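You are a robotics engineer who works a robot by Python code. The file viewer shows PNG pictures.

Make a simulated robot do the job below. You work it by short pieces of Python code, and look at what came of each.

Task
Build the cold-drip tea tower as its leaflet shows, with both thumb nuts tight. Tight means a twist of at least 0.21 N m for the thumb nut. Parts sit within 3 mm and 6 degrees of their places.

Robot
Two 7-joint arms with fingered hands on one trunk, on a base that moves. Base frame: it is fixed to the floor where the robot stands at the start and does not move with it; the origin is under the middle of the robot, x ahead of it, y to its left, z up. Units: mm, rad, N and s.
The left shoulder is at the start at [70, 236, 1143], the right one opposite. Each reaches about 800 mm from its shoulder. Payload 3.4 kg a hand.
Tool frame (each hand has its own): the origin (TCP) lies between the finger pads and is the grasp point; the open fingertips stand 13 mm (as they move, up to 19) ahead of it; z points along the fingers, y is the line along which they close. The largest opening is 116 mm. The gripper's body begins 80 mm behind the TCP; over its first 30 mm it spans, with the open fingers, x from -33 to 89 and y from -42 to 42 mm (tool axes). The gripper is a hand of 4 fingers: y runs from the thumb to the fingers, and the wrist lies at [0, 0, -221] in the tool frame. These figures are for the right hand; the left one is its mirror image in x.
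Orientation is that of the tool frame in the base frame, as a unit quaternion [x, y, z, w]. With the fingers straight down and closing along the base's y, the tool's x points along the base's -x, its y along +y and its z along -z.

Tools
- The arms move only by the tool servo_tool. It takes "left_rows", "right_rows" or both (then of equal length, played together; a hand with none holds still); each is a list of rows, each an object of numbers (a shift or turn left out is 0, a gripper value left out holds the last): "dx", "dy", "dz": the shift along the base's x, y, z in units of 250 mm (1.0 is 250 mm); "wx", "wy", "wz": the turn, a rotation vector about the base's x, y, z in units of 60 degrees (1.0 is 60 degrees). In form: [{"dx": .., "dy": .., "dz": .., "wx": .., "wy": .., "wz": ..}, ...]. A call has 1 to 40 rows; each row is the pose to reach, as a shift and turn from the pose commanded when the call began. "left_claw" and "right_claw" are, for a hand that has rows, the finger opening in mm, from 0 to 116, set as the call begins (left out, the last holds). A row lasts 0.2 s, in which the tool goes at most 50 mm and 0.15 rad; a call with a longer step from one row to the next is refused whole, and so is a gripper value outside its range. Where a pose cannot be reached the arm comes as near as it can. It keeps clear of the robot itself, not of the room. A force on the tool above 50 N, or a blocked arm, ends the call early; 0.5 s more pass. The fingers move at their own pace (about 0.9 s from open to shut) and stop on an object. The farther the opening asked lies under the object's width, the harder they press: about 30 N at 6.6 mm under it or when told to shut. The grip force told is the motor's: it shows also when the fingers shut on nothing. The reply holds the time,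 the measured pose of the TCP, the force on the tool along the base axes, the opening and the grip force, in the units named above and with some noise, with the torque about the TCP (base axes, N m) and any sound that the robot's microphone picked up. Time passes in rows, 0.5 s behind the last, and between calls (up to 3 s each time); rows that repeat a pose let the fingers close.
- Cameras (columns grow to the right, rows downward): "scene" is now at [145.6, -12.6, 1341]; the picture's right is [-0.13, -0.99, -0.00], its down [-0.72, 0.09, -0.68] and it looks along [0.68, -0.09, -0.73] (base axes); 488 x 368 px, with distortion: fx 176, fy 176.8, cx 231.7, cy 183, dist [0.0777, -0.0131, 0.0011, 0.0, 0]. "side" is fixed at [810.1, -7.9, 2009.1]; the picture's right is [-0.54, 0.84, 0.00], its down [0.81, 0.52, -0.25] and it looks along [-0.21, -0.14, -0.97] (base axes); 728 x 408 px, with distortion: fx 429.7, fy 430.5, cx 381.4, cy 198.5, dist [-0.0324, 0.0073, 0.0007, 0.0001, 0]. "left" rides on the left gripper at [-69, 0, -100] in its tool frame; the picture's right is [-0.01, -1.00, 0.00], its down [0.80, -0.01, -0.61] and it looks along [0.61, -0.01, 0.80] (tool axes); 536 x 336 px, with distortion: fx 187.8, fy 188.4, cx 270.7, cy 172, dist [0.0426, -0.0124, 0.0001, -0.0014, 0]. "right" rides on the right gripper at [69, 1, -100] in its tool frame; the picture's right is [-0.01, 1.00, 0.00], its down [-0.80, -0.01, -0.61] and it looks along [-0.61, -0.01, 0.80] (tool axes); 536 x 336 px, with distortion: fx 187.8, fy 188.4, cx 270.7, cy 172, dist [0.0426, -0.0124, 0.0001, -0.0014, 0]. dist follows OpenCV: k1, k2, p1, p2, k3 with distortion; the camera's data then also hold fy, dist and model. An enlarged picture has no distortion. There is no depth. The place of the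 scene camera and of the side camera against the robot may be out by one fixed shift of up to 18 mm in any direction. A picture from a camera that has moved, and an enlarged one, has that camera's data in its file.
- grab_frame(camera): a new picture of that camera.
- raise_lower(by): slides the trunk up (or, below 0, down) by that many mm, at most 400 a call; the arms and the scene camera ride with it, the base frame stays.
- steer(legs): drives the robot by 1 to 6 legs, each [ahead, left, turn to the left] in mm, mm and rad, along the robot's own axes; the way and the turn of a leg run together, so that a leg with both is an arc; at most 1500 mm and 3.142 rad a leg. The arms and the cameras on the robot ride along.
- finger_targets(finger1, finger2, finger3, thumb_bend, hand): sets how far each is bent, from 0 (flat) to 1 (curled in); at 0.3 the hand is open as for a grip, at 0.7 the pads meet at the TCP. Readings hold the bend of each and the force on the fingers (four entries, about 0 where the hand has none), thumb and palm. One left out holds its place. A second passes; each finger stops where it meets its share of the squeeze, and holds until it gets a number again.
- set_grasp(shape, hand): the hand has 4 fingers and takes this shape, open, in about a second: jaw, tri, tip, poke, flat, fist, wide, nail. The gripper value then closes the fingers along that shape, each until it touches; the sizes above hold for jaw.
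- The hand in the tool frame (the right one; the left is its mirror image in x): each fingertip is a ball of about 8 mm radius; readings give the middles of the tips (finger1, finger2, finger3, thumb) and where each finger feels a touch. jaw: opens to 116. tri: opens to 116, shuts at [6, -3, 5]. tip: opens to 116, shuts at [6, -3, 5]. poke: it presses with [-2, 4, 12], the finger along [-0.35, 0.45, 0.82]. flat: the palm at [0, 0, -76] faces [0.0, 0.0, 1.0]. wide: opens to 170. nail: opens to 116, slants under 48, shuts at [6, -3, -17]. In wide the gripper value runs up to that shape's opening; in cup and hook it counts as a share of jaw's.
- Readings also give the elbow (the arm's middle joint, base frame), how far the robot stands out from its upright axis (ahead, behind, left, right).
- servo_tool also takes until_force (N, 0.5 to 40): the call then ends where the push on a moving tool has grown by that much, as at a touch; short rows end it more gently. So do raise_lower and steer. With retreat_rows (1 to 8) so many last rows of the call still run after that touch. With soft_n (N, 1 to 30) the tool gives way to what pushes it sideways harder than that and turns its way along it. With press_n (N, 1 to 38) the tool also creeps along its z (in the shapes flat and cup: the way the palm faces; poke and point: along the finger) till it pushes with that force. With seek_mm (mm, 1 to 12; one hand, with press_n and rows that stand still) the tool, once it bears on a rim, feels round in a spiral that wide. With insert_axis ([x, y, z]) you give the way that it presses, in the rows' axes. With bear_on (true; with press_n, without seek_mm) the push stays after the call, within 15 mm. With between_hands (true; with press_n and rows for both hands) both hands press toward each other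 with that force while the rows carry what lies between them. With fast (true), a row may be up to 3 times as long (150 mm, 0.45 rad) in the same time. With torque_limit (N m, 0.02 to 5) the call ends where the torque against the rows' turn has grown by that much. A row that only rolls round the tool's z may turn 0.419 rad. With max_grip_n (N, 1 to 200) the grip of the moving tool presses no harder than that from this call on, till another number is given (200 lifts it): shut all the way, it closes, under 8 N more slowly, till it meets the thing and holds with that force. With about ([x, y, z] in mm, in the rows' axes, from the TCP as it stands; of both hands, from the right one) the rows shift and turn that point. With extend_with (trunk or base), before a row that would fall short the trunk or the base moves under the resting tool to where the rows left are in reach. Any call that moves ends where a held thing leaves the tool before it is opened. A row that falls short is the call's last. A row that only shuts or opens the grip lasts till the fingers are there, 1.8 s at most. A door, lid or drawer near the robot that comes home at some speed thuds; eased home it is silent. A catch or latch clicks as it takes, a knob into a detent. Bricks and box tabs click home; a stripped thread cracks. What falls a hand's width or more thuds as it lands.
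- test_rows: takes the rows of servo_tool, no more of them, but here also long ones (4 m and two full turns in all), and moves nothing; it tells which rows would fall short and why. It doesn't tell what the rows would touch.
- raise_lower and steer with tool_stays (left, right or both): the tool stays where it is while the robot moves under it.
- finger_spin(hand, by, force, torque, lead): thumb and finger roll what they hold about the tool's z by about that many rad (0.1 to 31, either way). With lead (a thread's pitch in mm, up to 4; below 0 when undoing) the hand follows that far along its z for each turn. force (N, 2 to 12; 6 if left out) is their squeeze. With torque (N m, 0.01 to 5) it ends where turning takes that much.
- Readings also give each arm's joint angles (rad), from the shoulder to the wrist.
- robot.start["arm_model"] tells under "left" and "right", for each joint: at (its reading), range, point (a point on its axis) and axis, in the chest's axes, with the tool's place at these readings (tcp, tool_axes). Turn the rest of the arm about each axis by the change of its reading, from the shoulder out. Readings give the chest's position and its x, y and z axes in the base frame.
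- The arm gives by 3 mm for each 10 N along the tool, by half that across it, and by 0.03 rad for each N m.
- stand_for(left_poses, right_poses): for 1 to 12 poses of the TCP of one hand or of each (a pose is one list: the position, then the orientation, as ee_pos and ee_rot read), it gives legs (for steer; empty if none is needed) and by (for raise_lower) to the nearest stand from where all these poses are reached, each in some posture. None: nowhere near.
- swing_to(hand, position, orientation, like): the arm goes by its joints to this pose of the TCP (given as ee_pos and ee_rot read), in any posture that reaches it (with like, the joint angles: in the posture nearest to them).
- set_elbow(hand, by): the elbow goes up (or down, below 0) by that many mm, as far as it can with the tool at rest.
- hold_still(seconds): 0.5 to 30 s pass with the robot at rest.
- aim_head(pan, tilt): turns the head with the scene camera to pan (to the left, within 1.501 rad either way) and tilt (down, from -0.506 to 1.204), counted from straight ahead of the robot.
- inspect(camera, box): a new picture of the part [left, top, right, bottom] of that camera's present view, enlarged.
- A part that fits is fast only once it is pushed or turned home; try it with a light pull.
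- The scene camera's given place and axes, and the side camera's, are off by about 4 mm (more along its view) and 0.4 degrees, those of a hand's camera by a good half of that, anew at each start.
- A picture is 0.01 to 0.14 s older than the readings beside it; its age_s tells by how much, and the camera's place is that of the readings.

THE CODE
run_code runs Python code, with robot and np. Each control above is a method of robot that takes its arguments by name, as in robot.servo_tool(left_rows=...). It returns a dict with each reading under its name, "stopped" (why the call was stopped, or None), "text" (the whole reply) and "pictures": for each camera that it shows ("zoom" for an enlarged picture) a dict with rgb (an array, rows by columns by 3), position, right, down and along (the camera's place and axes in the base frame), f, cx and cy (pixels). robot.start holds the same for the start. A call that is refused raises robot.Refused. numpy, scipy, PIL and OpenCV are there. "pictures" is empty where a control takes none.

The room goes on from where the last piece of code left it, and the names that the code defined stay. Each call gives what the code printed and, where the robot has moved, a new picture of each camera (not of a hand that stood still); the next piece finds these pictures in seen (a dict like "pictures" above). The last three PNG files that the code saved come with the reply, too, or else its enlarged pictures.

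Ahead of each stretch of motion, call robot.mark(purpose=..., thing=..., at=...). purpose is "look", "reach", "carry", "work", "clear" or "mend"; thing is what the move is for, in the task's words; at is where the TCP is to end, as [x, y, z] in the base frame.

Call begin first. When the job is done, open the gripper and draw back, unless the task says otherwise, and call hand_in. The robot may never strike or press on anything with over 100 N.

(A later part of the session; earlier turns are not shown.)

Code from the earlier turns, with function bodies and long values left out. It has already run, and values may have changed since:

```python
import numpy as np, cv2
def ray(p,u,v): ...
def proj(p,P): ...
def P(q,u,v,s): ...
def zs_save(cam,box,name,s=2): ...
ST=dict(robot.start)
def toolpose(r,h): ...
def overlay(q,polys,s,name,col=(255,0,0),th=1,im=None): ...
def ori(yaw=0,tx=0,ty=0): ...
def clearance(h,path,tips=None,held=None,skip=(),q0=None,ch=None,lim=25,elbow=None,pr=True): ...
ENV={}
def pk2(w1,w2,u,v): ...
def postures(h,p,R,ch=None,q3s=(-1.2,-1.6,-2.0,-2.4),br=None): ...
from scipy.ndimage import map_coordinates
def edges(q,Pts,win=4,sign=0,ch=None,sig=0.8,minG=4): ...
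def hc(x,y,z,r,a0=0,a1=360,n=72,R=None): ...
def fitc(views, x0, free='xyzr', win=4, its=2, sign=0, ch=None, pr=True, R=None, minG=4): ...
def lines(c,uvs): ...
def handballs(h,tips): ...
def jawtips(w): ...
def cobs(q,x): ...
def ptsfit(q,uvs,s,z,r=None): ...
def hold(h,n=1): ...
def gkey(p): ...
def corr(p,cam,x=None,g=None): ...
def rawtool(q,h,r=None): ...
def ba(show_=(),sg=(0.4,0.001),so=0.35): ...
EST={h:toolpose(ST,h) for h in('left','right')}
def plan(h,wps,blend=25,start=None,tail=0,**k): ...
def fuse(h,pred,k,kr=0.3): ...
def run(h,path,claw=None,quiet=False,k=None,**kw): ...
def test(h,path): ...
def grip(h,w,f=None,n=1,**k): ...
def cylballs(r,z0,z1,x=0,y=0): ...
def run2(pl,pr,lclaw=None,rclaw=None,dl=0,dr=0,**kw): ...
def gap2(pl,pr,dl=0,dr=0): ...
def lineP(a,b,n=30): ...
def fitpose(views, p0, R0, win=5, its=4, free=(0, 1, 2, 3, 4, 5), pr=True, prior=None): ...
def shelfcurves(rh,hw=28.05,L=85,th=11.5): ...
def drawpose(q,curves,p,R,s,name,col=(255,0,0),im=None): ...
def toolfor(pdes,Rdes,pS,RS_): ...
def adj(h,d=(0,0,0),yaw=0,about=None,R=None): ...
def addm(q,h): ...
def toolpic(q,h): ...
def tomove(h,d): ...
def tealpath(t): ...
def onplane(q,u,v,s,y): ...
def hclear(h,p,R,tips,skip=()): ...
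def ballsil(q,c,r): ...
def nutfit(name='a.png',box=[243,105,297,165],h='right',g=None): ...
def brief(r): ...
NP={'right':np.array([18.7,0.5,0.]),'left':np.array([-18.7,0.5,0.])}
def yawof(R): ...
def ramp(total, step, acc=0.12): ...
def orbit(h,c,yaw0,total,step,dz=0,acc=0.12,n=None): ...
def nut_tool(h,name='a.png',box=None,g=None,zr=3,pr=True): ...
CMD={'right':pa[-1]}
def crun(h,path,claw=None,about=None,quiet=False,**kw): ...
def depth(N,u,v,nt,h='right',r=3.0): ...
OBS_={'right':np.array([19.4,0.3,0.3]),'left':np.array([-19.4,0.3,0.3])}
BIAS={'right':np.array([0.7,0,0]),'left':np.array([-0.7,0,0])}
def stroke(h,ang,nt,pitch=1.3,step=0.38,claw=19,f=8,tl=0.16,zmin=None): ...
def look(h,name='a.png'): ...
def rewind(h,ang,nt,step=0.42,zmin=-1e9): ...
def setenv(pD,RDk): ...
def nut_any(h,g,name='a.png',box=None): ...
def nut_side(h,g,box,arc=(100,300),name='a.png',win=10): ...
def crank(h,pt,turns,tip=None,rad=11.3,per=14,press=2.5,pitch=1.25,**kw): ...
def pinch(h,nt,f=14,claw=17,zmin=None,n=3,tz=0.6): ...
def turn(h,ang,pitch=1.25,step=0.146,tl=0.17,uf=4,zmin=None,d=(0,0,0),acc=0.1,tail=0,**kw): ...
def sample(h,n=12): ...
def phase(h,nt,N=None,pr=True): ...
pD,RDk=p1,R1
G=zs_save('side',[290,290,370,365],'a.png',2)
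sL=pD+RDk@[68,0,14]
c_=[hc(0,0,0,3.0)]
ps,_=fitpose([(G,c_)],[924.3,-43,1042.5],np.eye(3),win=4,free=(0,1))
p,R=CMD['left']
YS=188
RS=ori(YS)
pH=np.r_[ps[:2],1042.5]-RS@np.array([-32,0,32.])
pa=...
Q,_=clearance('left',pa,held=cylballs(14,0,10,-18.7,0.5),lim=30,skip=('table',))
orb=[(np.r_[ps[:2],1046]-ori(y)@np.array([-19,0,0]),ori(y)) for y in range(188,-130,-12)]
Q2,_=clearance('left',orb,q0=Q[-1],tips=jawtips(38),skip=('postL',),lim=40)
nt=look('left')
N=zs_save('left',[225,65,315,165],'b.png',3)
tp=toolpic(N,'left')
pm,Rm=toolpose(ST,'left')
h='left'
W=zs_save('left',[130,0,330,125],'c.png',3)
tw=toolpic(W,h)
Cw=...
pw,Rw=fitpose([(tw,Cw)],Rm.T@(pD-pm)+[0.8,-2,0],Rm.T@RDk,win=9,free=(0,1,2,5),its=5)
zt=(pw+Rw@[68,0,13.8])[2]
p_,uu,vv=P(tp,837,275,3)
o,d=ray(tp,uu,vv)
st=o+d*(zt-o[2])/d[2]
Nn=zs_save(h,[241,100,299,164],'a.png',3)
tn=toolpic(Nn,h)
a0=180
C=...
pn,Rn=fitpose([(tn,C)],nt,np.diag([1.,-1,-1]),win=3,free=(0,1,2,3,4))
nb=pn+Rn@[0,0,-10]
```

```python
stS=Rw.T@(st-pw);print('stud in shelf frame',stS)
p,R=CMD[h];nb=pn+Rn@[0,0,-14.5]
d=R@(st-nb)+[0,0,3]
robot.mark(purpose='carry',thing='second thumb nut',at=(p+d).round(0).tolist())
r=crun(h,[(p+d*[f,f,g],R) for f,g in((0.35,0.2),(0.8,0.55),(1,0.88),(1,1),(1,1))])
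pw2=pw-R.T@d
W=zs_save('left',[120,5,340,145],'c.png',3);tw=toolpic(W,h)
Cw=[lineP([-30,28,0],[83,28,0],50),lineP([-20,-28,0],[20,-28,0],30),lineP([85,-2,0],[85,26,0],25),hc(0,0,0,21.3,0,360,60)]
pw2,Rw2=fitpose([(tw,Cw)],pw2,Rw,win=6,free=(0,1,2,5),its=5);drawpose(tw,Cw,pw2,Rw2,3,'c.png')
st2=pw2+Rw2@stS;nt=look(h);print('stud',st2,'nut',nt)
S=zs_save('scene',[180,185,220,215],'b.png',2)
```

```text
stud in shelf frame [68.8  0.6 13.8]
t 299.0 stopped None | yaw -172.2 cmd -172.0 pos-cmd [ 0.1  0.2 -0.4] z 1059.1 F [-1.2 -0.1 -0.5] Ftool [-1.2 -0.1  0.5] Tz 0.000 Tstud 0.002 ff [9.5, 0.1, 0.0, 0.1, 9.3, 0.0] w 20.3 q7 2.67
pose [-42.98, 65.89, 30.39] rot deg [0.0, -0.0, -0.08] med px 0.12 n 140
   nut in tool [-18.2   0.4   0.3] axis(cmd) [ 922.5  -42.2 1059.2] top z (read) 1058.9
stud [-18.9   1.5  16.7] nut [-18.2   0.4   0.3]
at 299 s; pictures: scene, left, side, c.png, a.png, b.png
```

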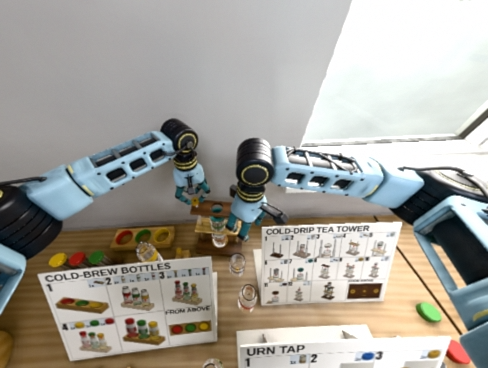

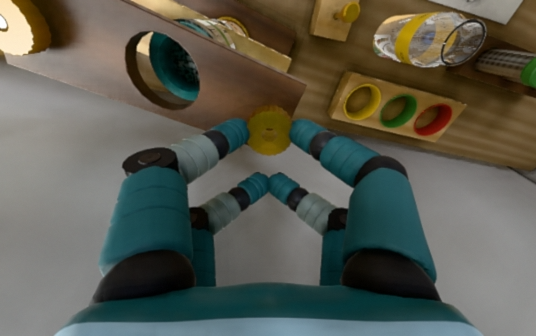

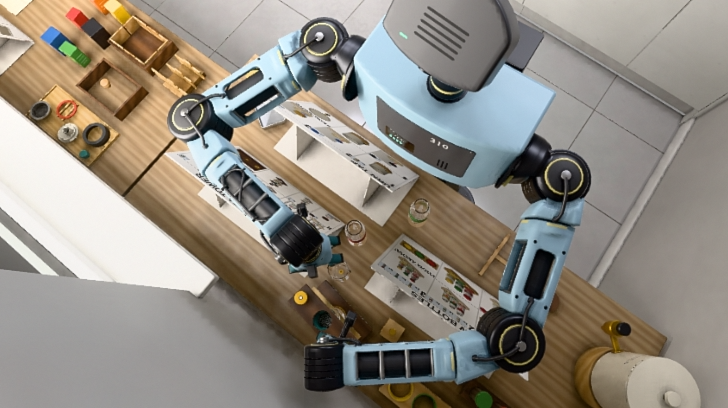

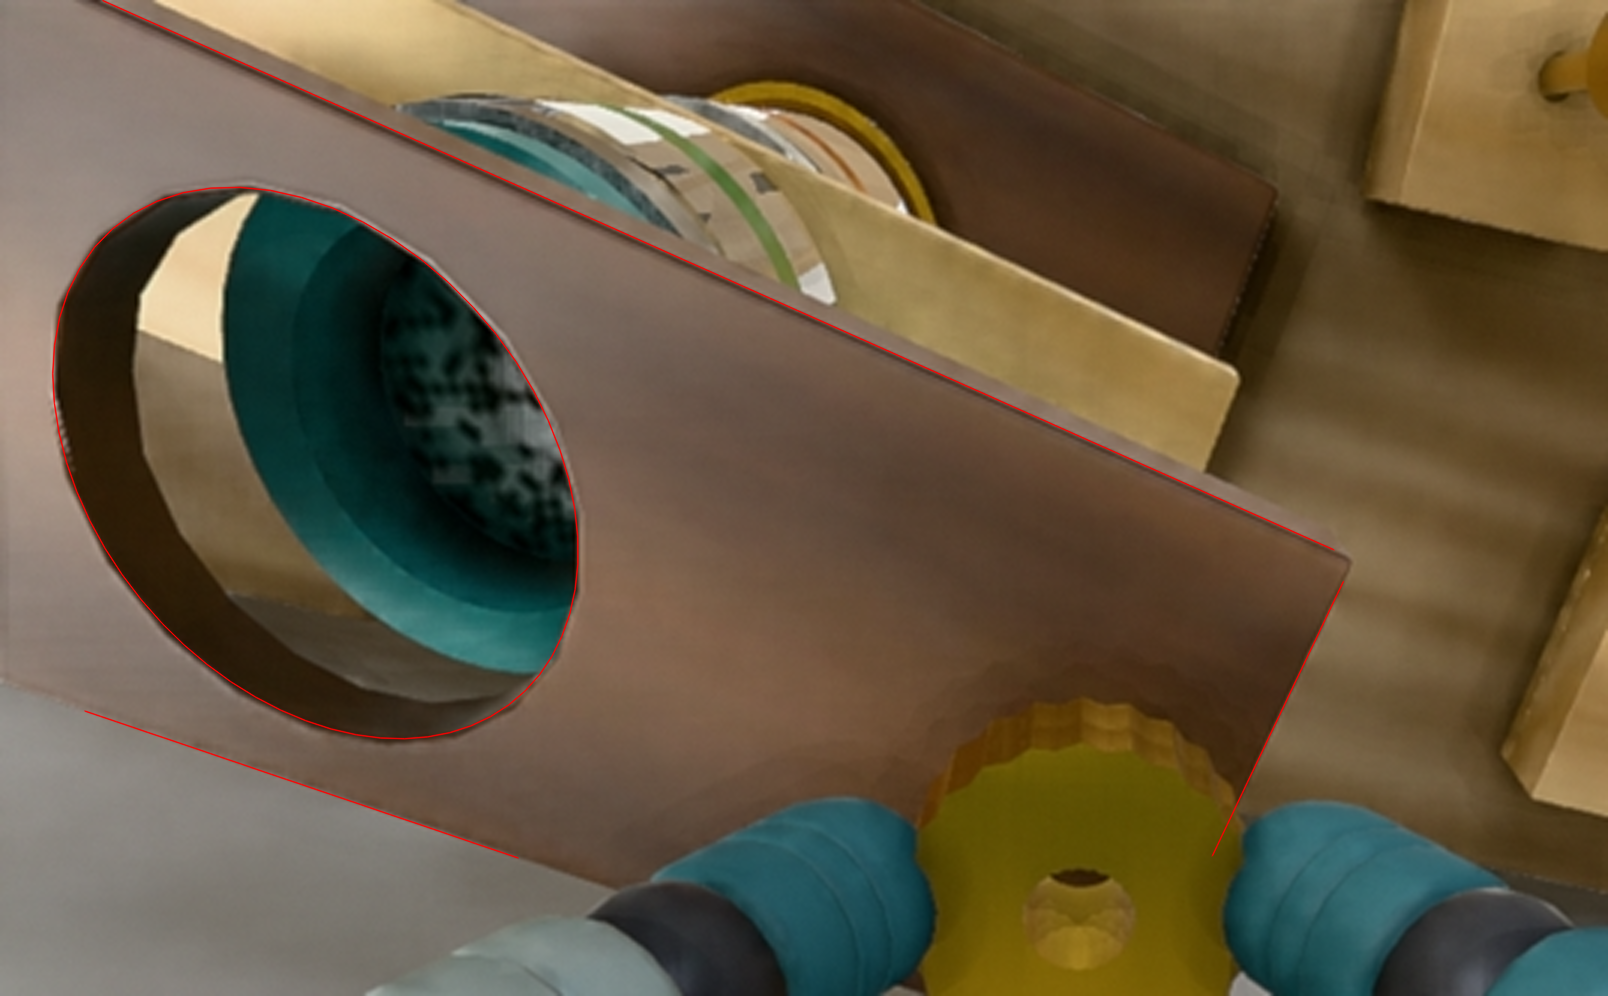

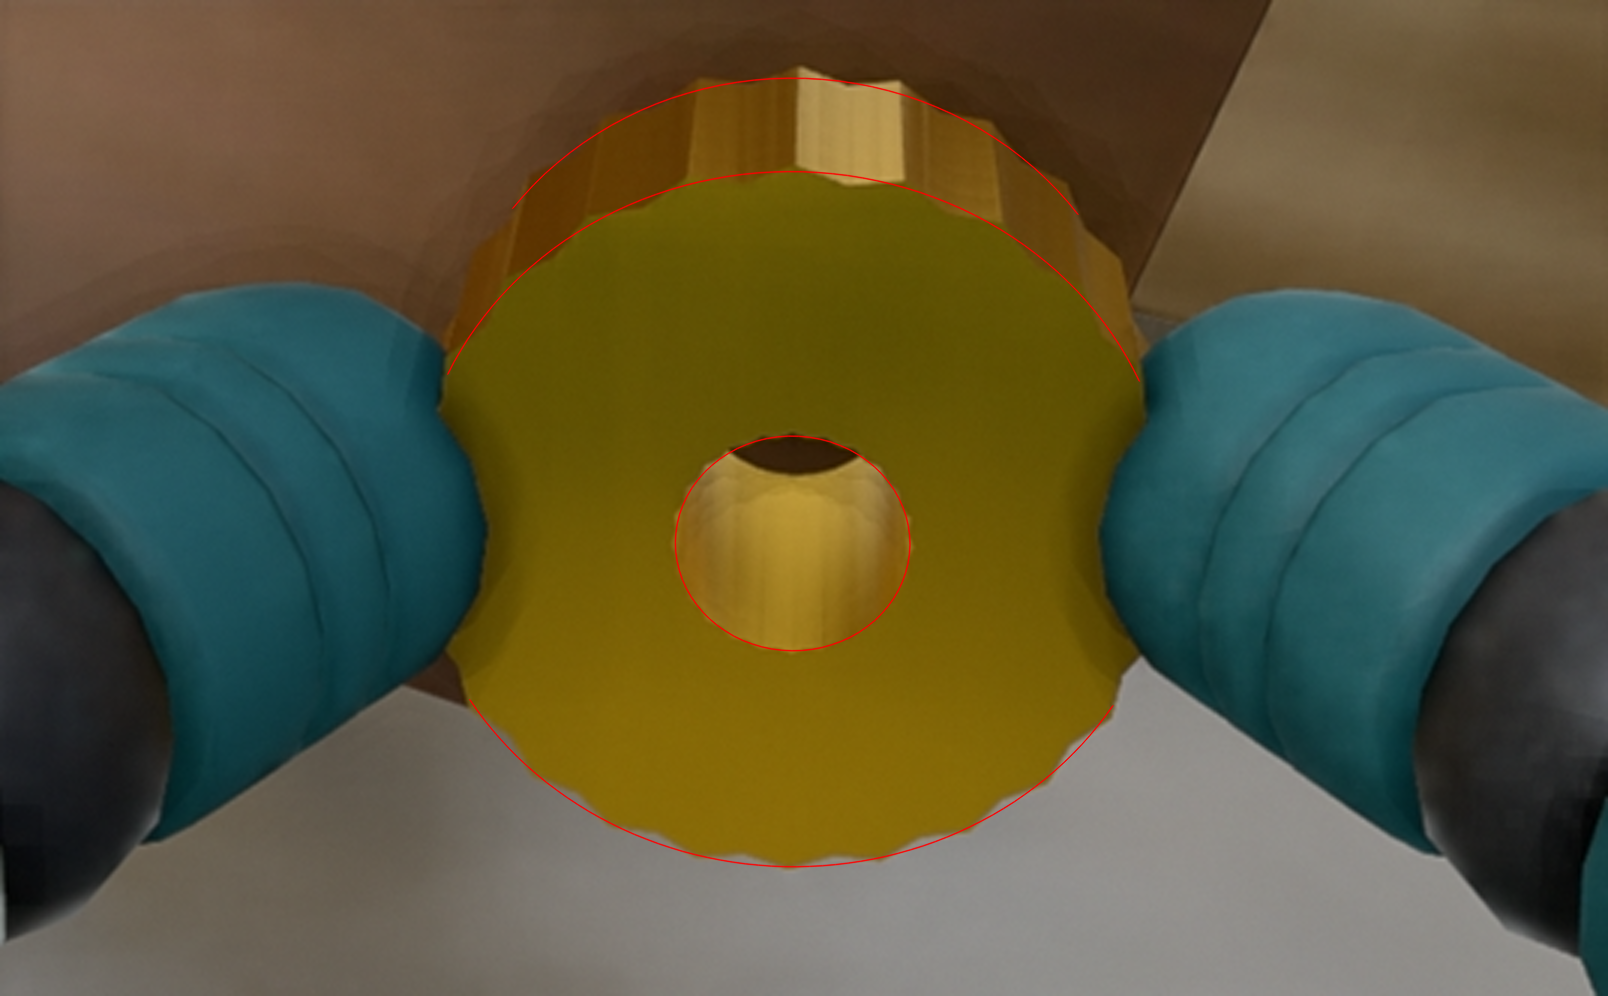

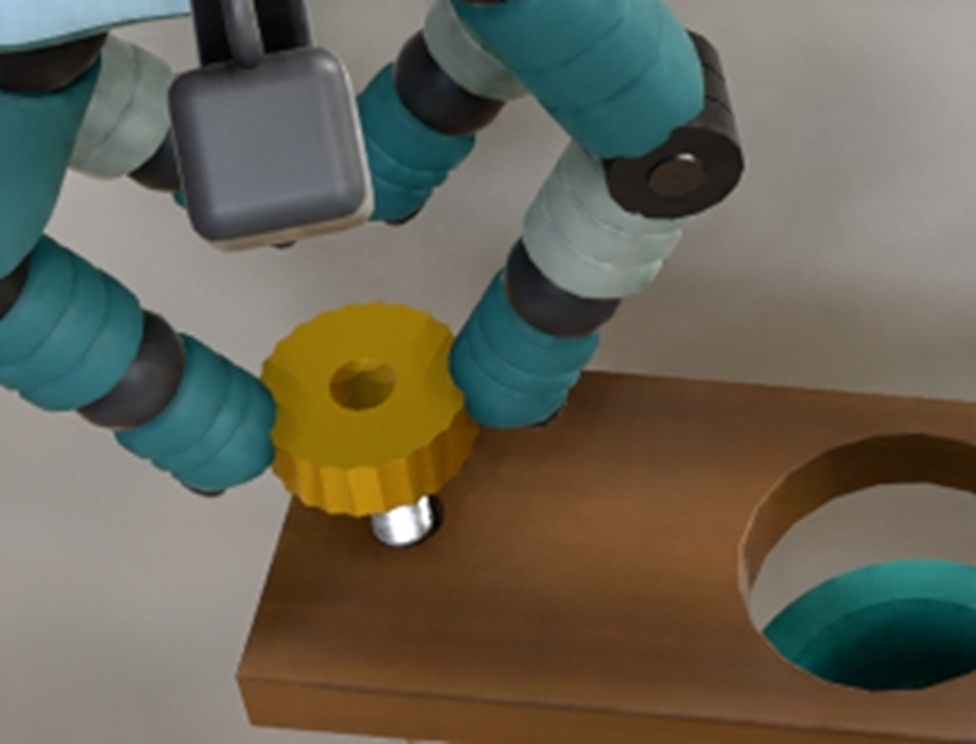

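```python
p,R=CMD[h];dl=R@np.array([-0.7,1.1,0])
robot.mark(purpose='carry',thing='second thumb nut',at=(p+dl-[0,0,11]).round(0).tolist())
pa=[(p+dl,R)]+[(p+dl-[0,0,z],R) for z in (0.8,2.5,4.5,6.5,8.5,10,11.2,12.4,13.6)]
r=crun(h,pa,until_force=2.5)
def shelf_tool(h,pg,Rg,box=[120,5,340,165],C=None,name='c.png'):
    W=zs_save(h,box,name,3);tw=toolpic(W,h);pw_,Rw_=fitpose([(tw,C)],pg,Rg,win=6,free=(0,1,2,5),its=5);drawpose(tw,C,pw_,Rw_,3,name);return pw_,Rw_
pw3,Rw3=shelf_tool(h,pw2-R.T@(CMD[h][0]-p),Rw2,C=Cw)
st3=pw3+Rw3@stS;nt=look(h);print('stud',st3,'nut',nt,'tip below nut top',st3[2]-nt[2])
```

```text
t 301.4 stopped stopped in row 10 (left hand): the force on the tool changed by as much as was asked; the commanded pose now lies on the row's line, as far along as the tool got | yaw -172.2 cmd -172.0 pos-cmd [2.2 0.  0. ] z 1048.2 F [ 1.7  0.1 -0.7] Ftool [1.7 0.1 0.7] Tz -0.010 Tstud -0.013 ff [9.9, 0.1, 0.0, 0.1, 9.9, 0.1] w 20.3 q7 2.67
pose [-42.42, 64.75, 19.52] rot deg [0.0, -0.0, -0.02] med px 0.09 n 139
   nut in tool [-18.3   0.2  -0.4] axis(cmd) [ 921.8  -43.2 1048.6] top z (read) 1048.7
stud [-18.4   0.3   5.9] nut [-18.3   0.2  -0.4] tip below nut top 6.282411807690798
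at 301 s; pictures: scene, left, side, c.png, a.png
```

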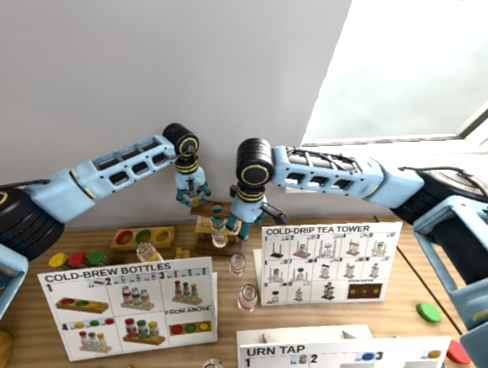

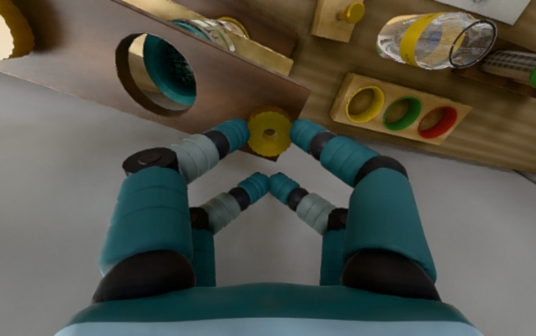

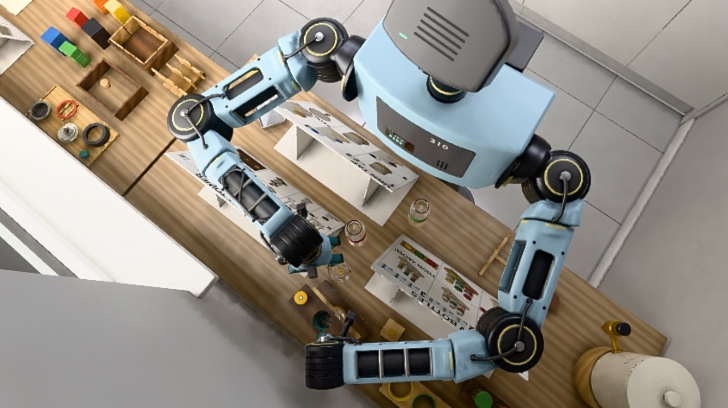

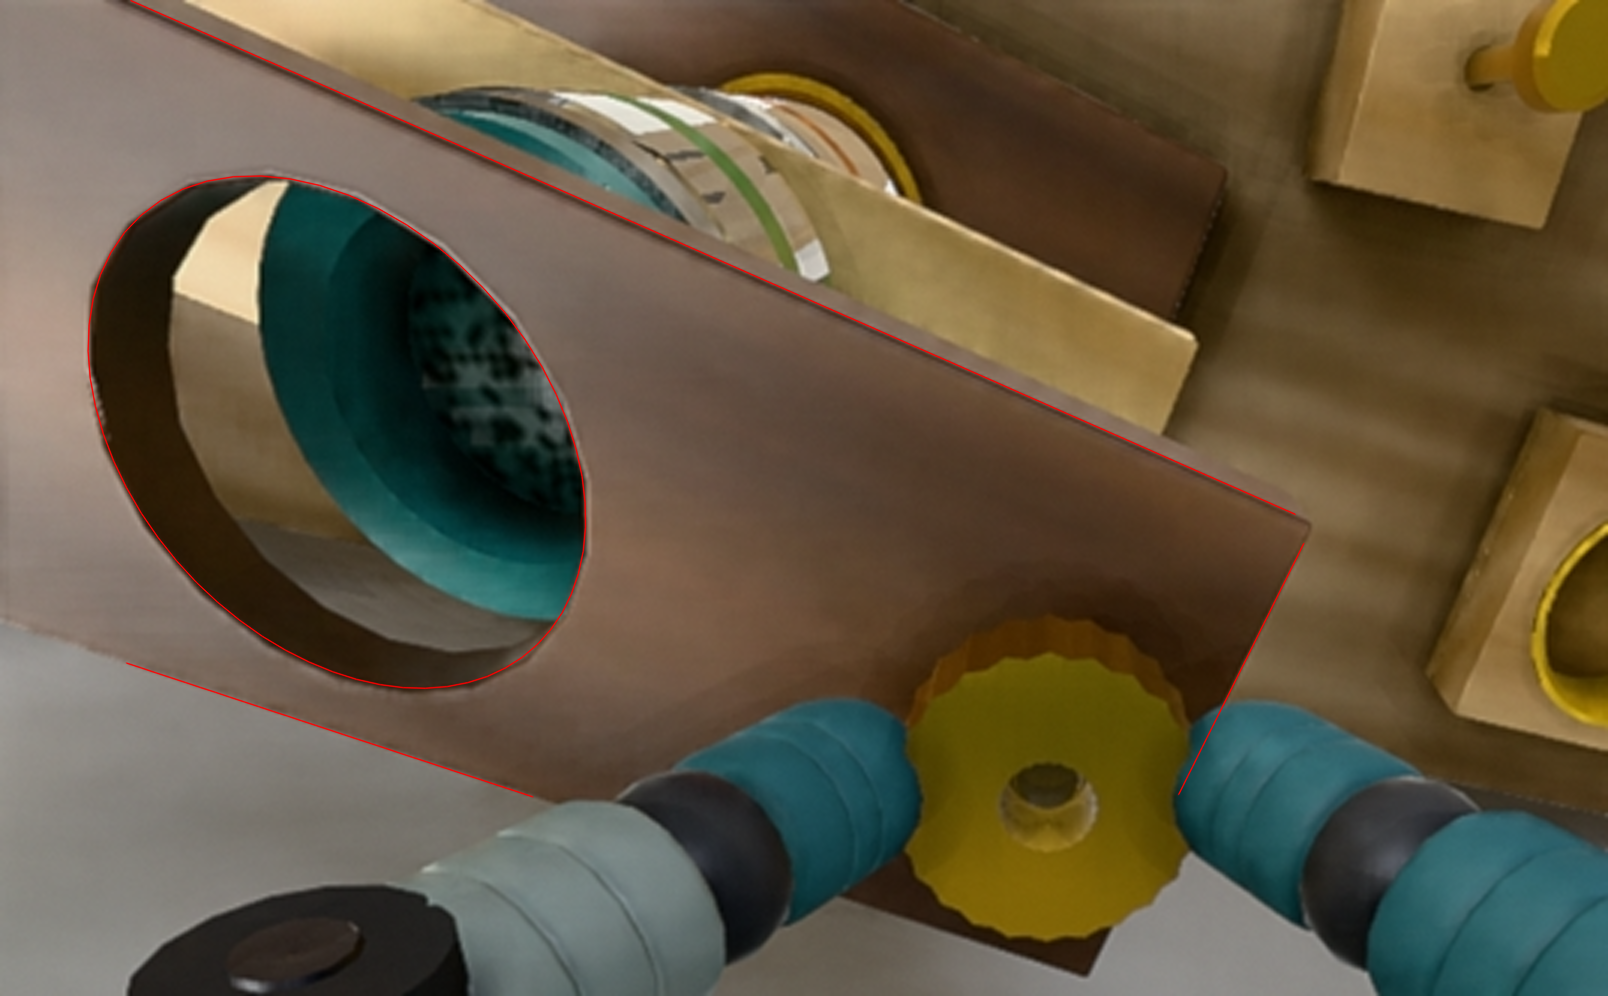

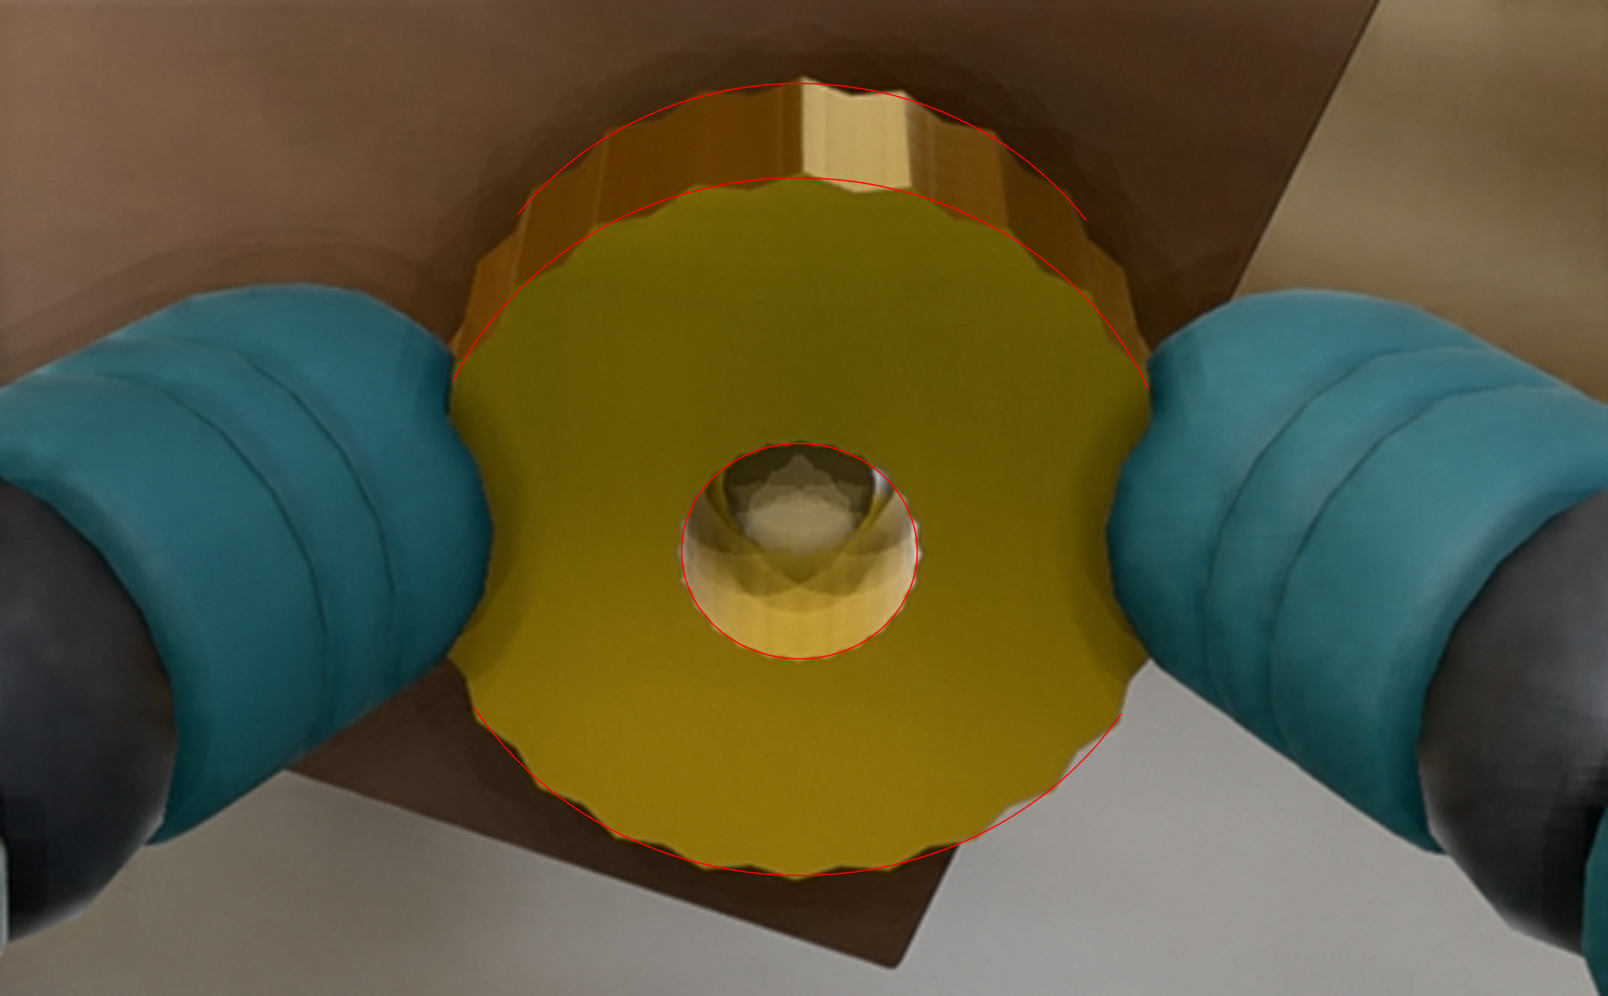

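```python
OBS_['left']=np.array([-18.8,0.3,0.3]);BIAS['left']=np.array([-0.4,0,0]);NP['left']=np.array([-18.5,0.3,0])
def tipdepth(h,nt,name='b.png'):
    # depth of the stud's tip under the nut's top, from the tip's face in the hole
    N=zs_save(h,[241,103,299,167] if h=='right' else [241,100,299,164],name,3);tp=toolpic(N,h);sg=1 if h=='right' else -1
    im=cv2.GaussianBlur(N['rgb'].astype(np.float32),(0,0),0.8);G=np.sqrt((cv2.Sobel(im,cv2.CV_32F,1,0)**2+cv2.Sobel(im,cv2.CV_32F,0,1)**2).sum(2))
    a0=180 if h=='right' else 0;best=(-1,0)
    for dz in np.arange(-1,7.5,0.05):
        uv=proj(tp,hc(nt[0],nt[1],nt[2]+dz,3.0,a0-60,a0+60,40));s=map_coordinates(G,[uv[:,1],uv[:,0]],order=1).mean()
        if s>best[0]: best=(s,dz)
    overlay(tp,[hc(nt[0],nt[1],nt[2]+best[1],3.0),hc(*nt,4.37)],3,name)
    return round(float(best[1]),2)
print('depth',tipdepth(h,nt))
robot.mark(purpose='work',thing='second thumb nut',at=CMD[h][0].round(0).tolist())
print(len(ramp(5.35,0.146,0.1)))
r=turn(h,5.35,pitch=1.5,tl=0.12,uf=4,d=(0,0,-0.5))
nt=look(h);print('depth',tipdepth(h,nt))
```

```text
depth 1.25
38
t 305.0 stopped stopped in row 15 (left hand): the force on the tool changed by as much as was asked; the commanded pose now lies on the row's line, as far along as the tool got | yaw 81.6 cmd 81.6 pos-cmd [2.  1.9 1.3] z 1048.6 F [ 1.3  3.  -0.2] Ftool [-3.2 -0.8  0.2] Tz -0.030 Tstud -0.013 ff [10.1, 0.0, 0.0, 0.0, 10.2, 0.1] w 19.8 q7 0.91
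   nut in tool [-19.4  -0.1  -0.1] axis(cmd) [ 922.6  -42.2 1047.3] top z (read) 1048.6
depth 6.85
at 305 s; pictures: scene, left, side, a.png, b.png
```

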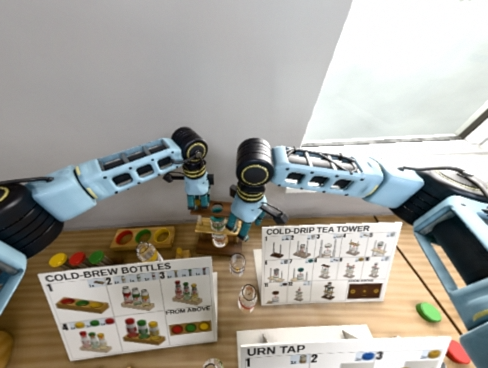

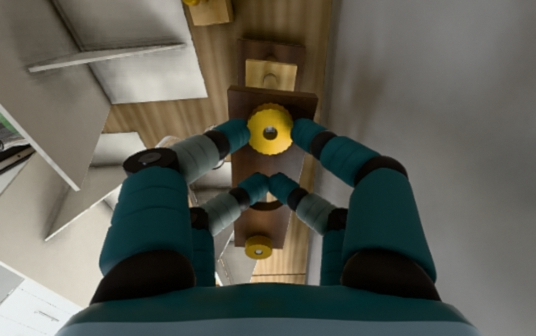

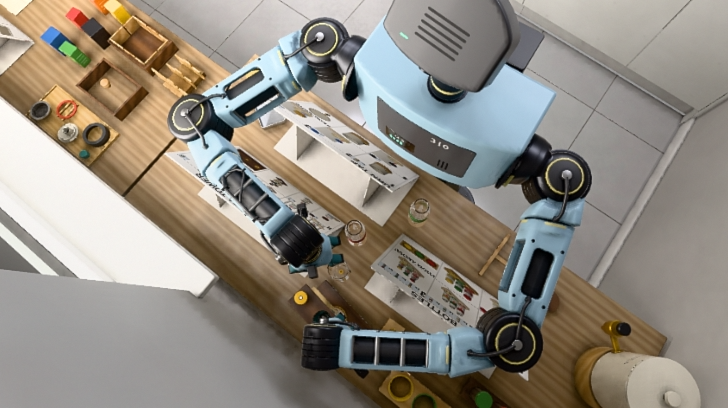

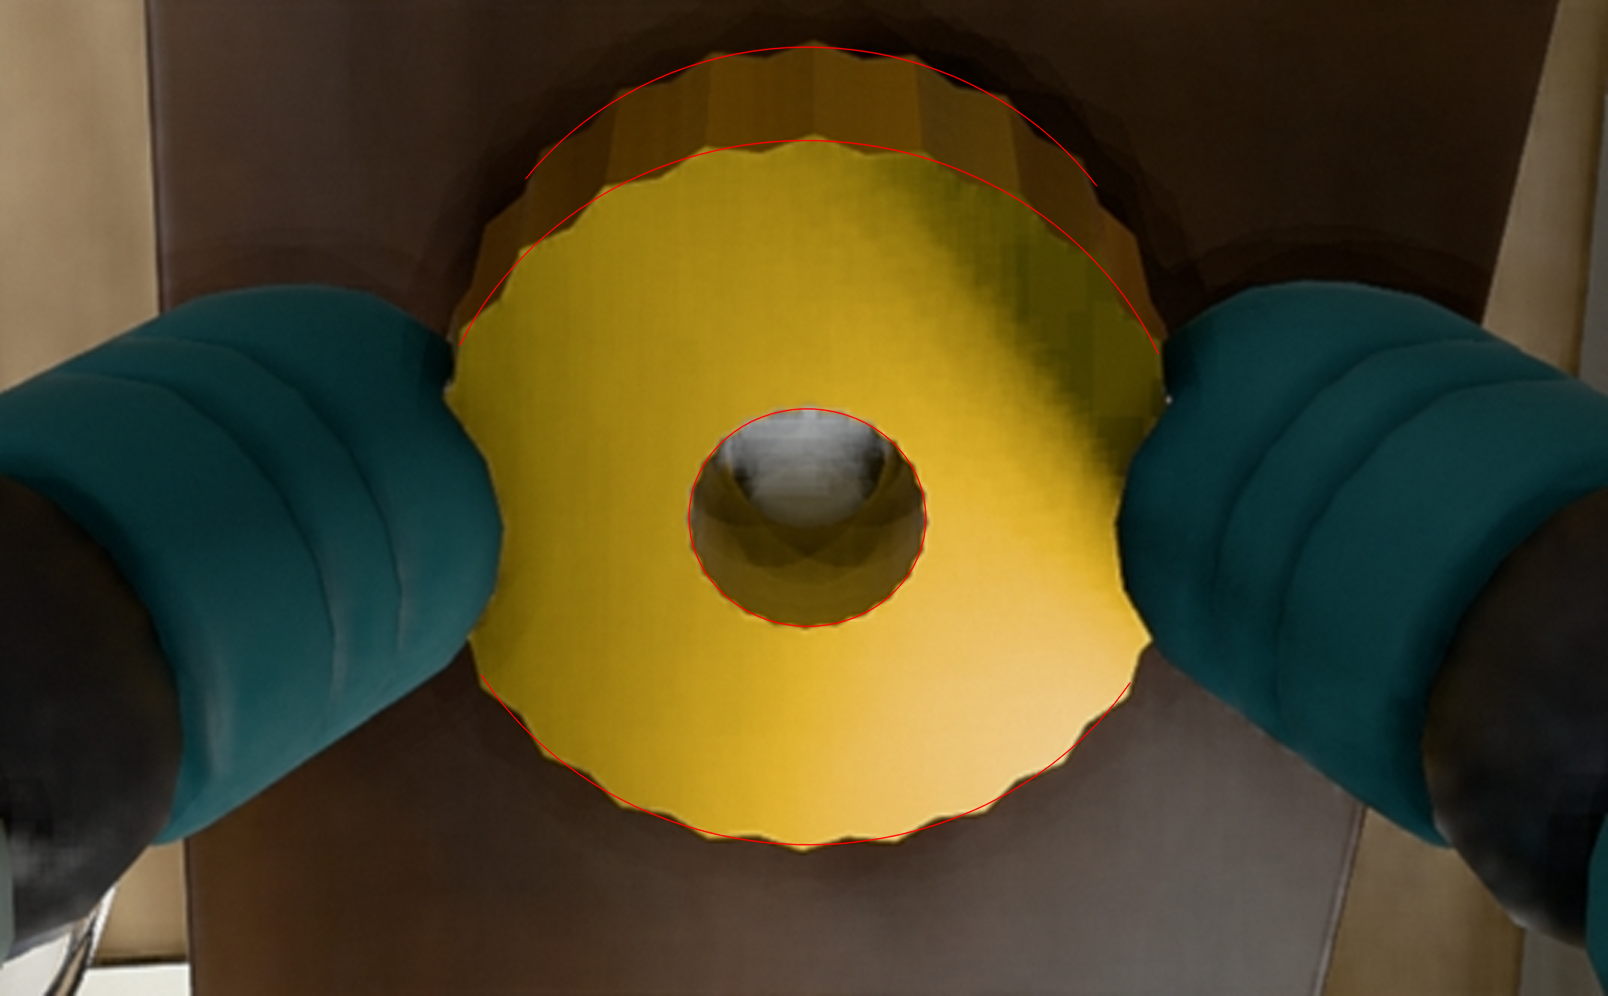

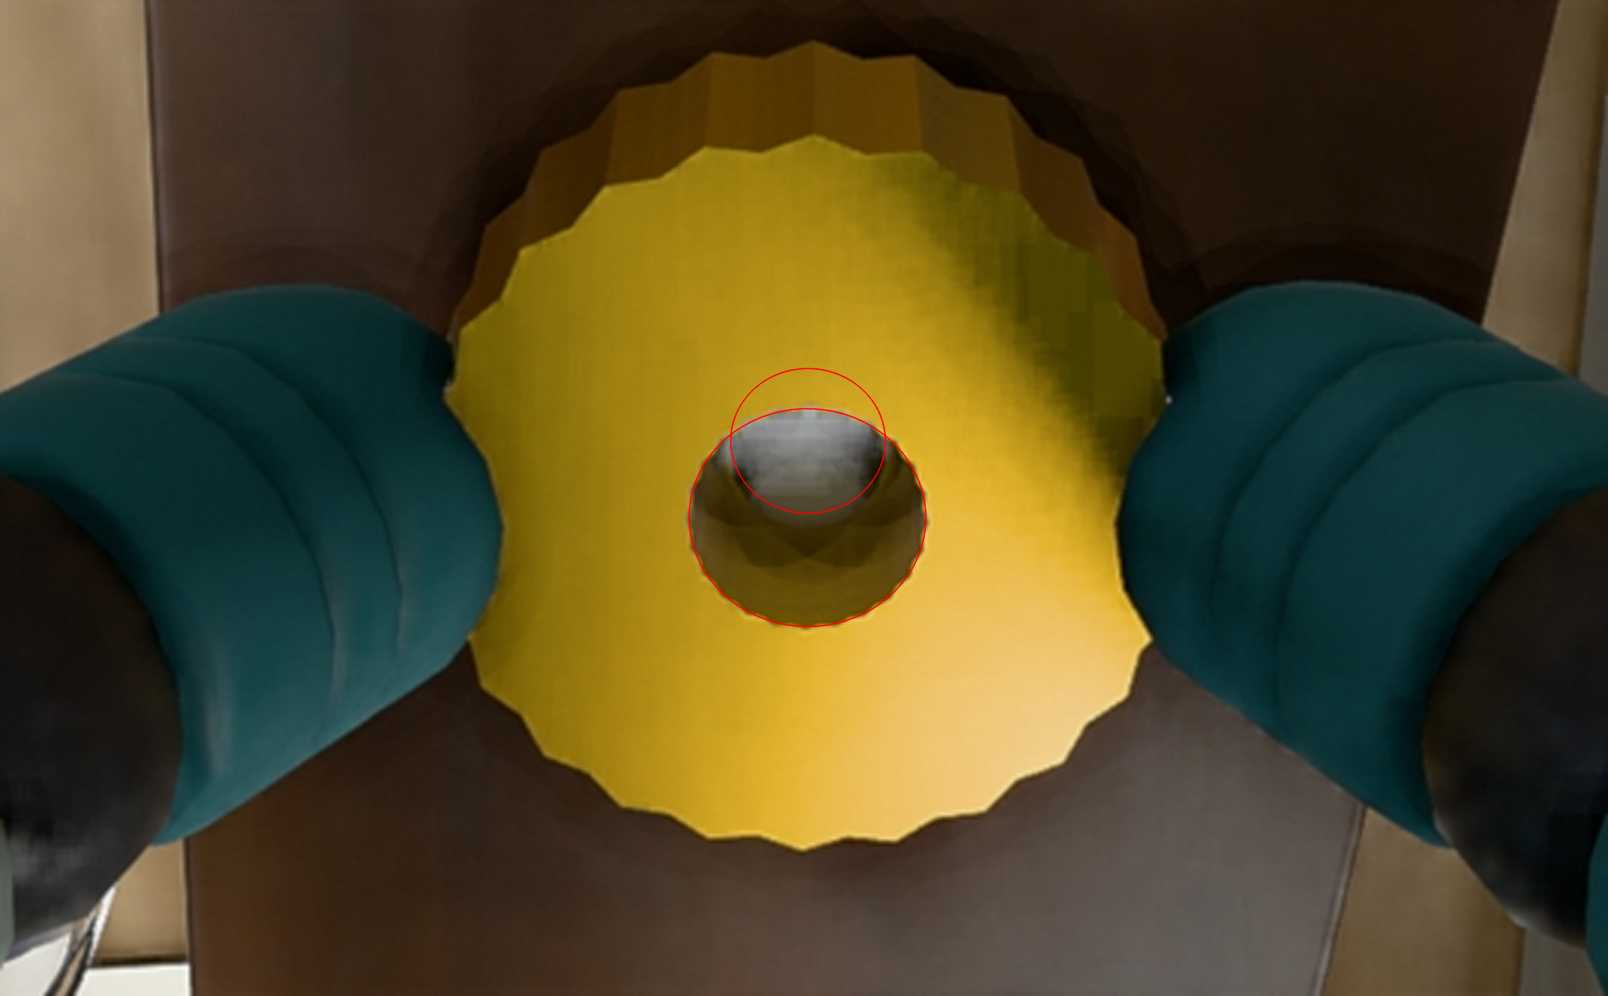

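```python
r=turn(h,3.6,pitch=1.3,tl=0.12,uf=5.5,d=(0.7,1.5,0))
nt=look(h);print('depth',tipdepth(h,nt))
```

```text
t 310.8 stopped None | yaw -124.8 cmd -124.7 pos-cmd [ 1.9 -0.9  1.3] z 1047.8 F [ 2.2 -3.  -0.5] Ftool [-1.2  3.5  0.5] Tz 0.080 Tstud 0.015 ff [11.5, 0.1, 0.1, 0.1, 8.7, 0.0] w 19.4 q7 -2.76
   nut in tool [-18.9   0.4  -0. ] axis(cmd) [ 922.5  -42.2 1046.5] top z (read) 1047.7
depth 5.05
at 311 s; pictures: scene, left, side, a.png, b.png
```

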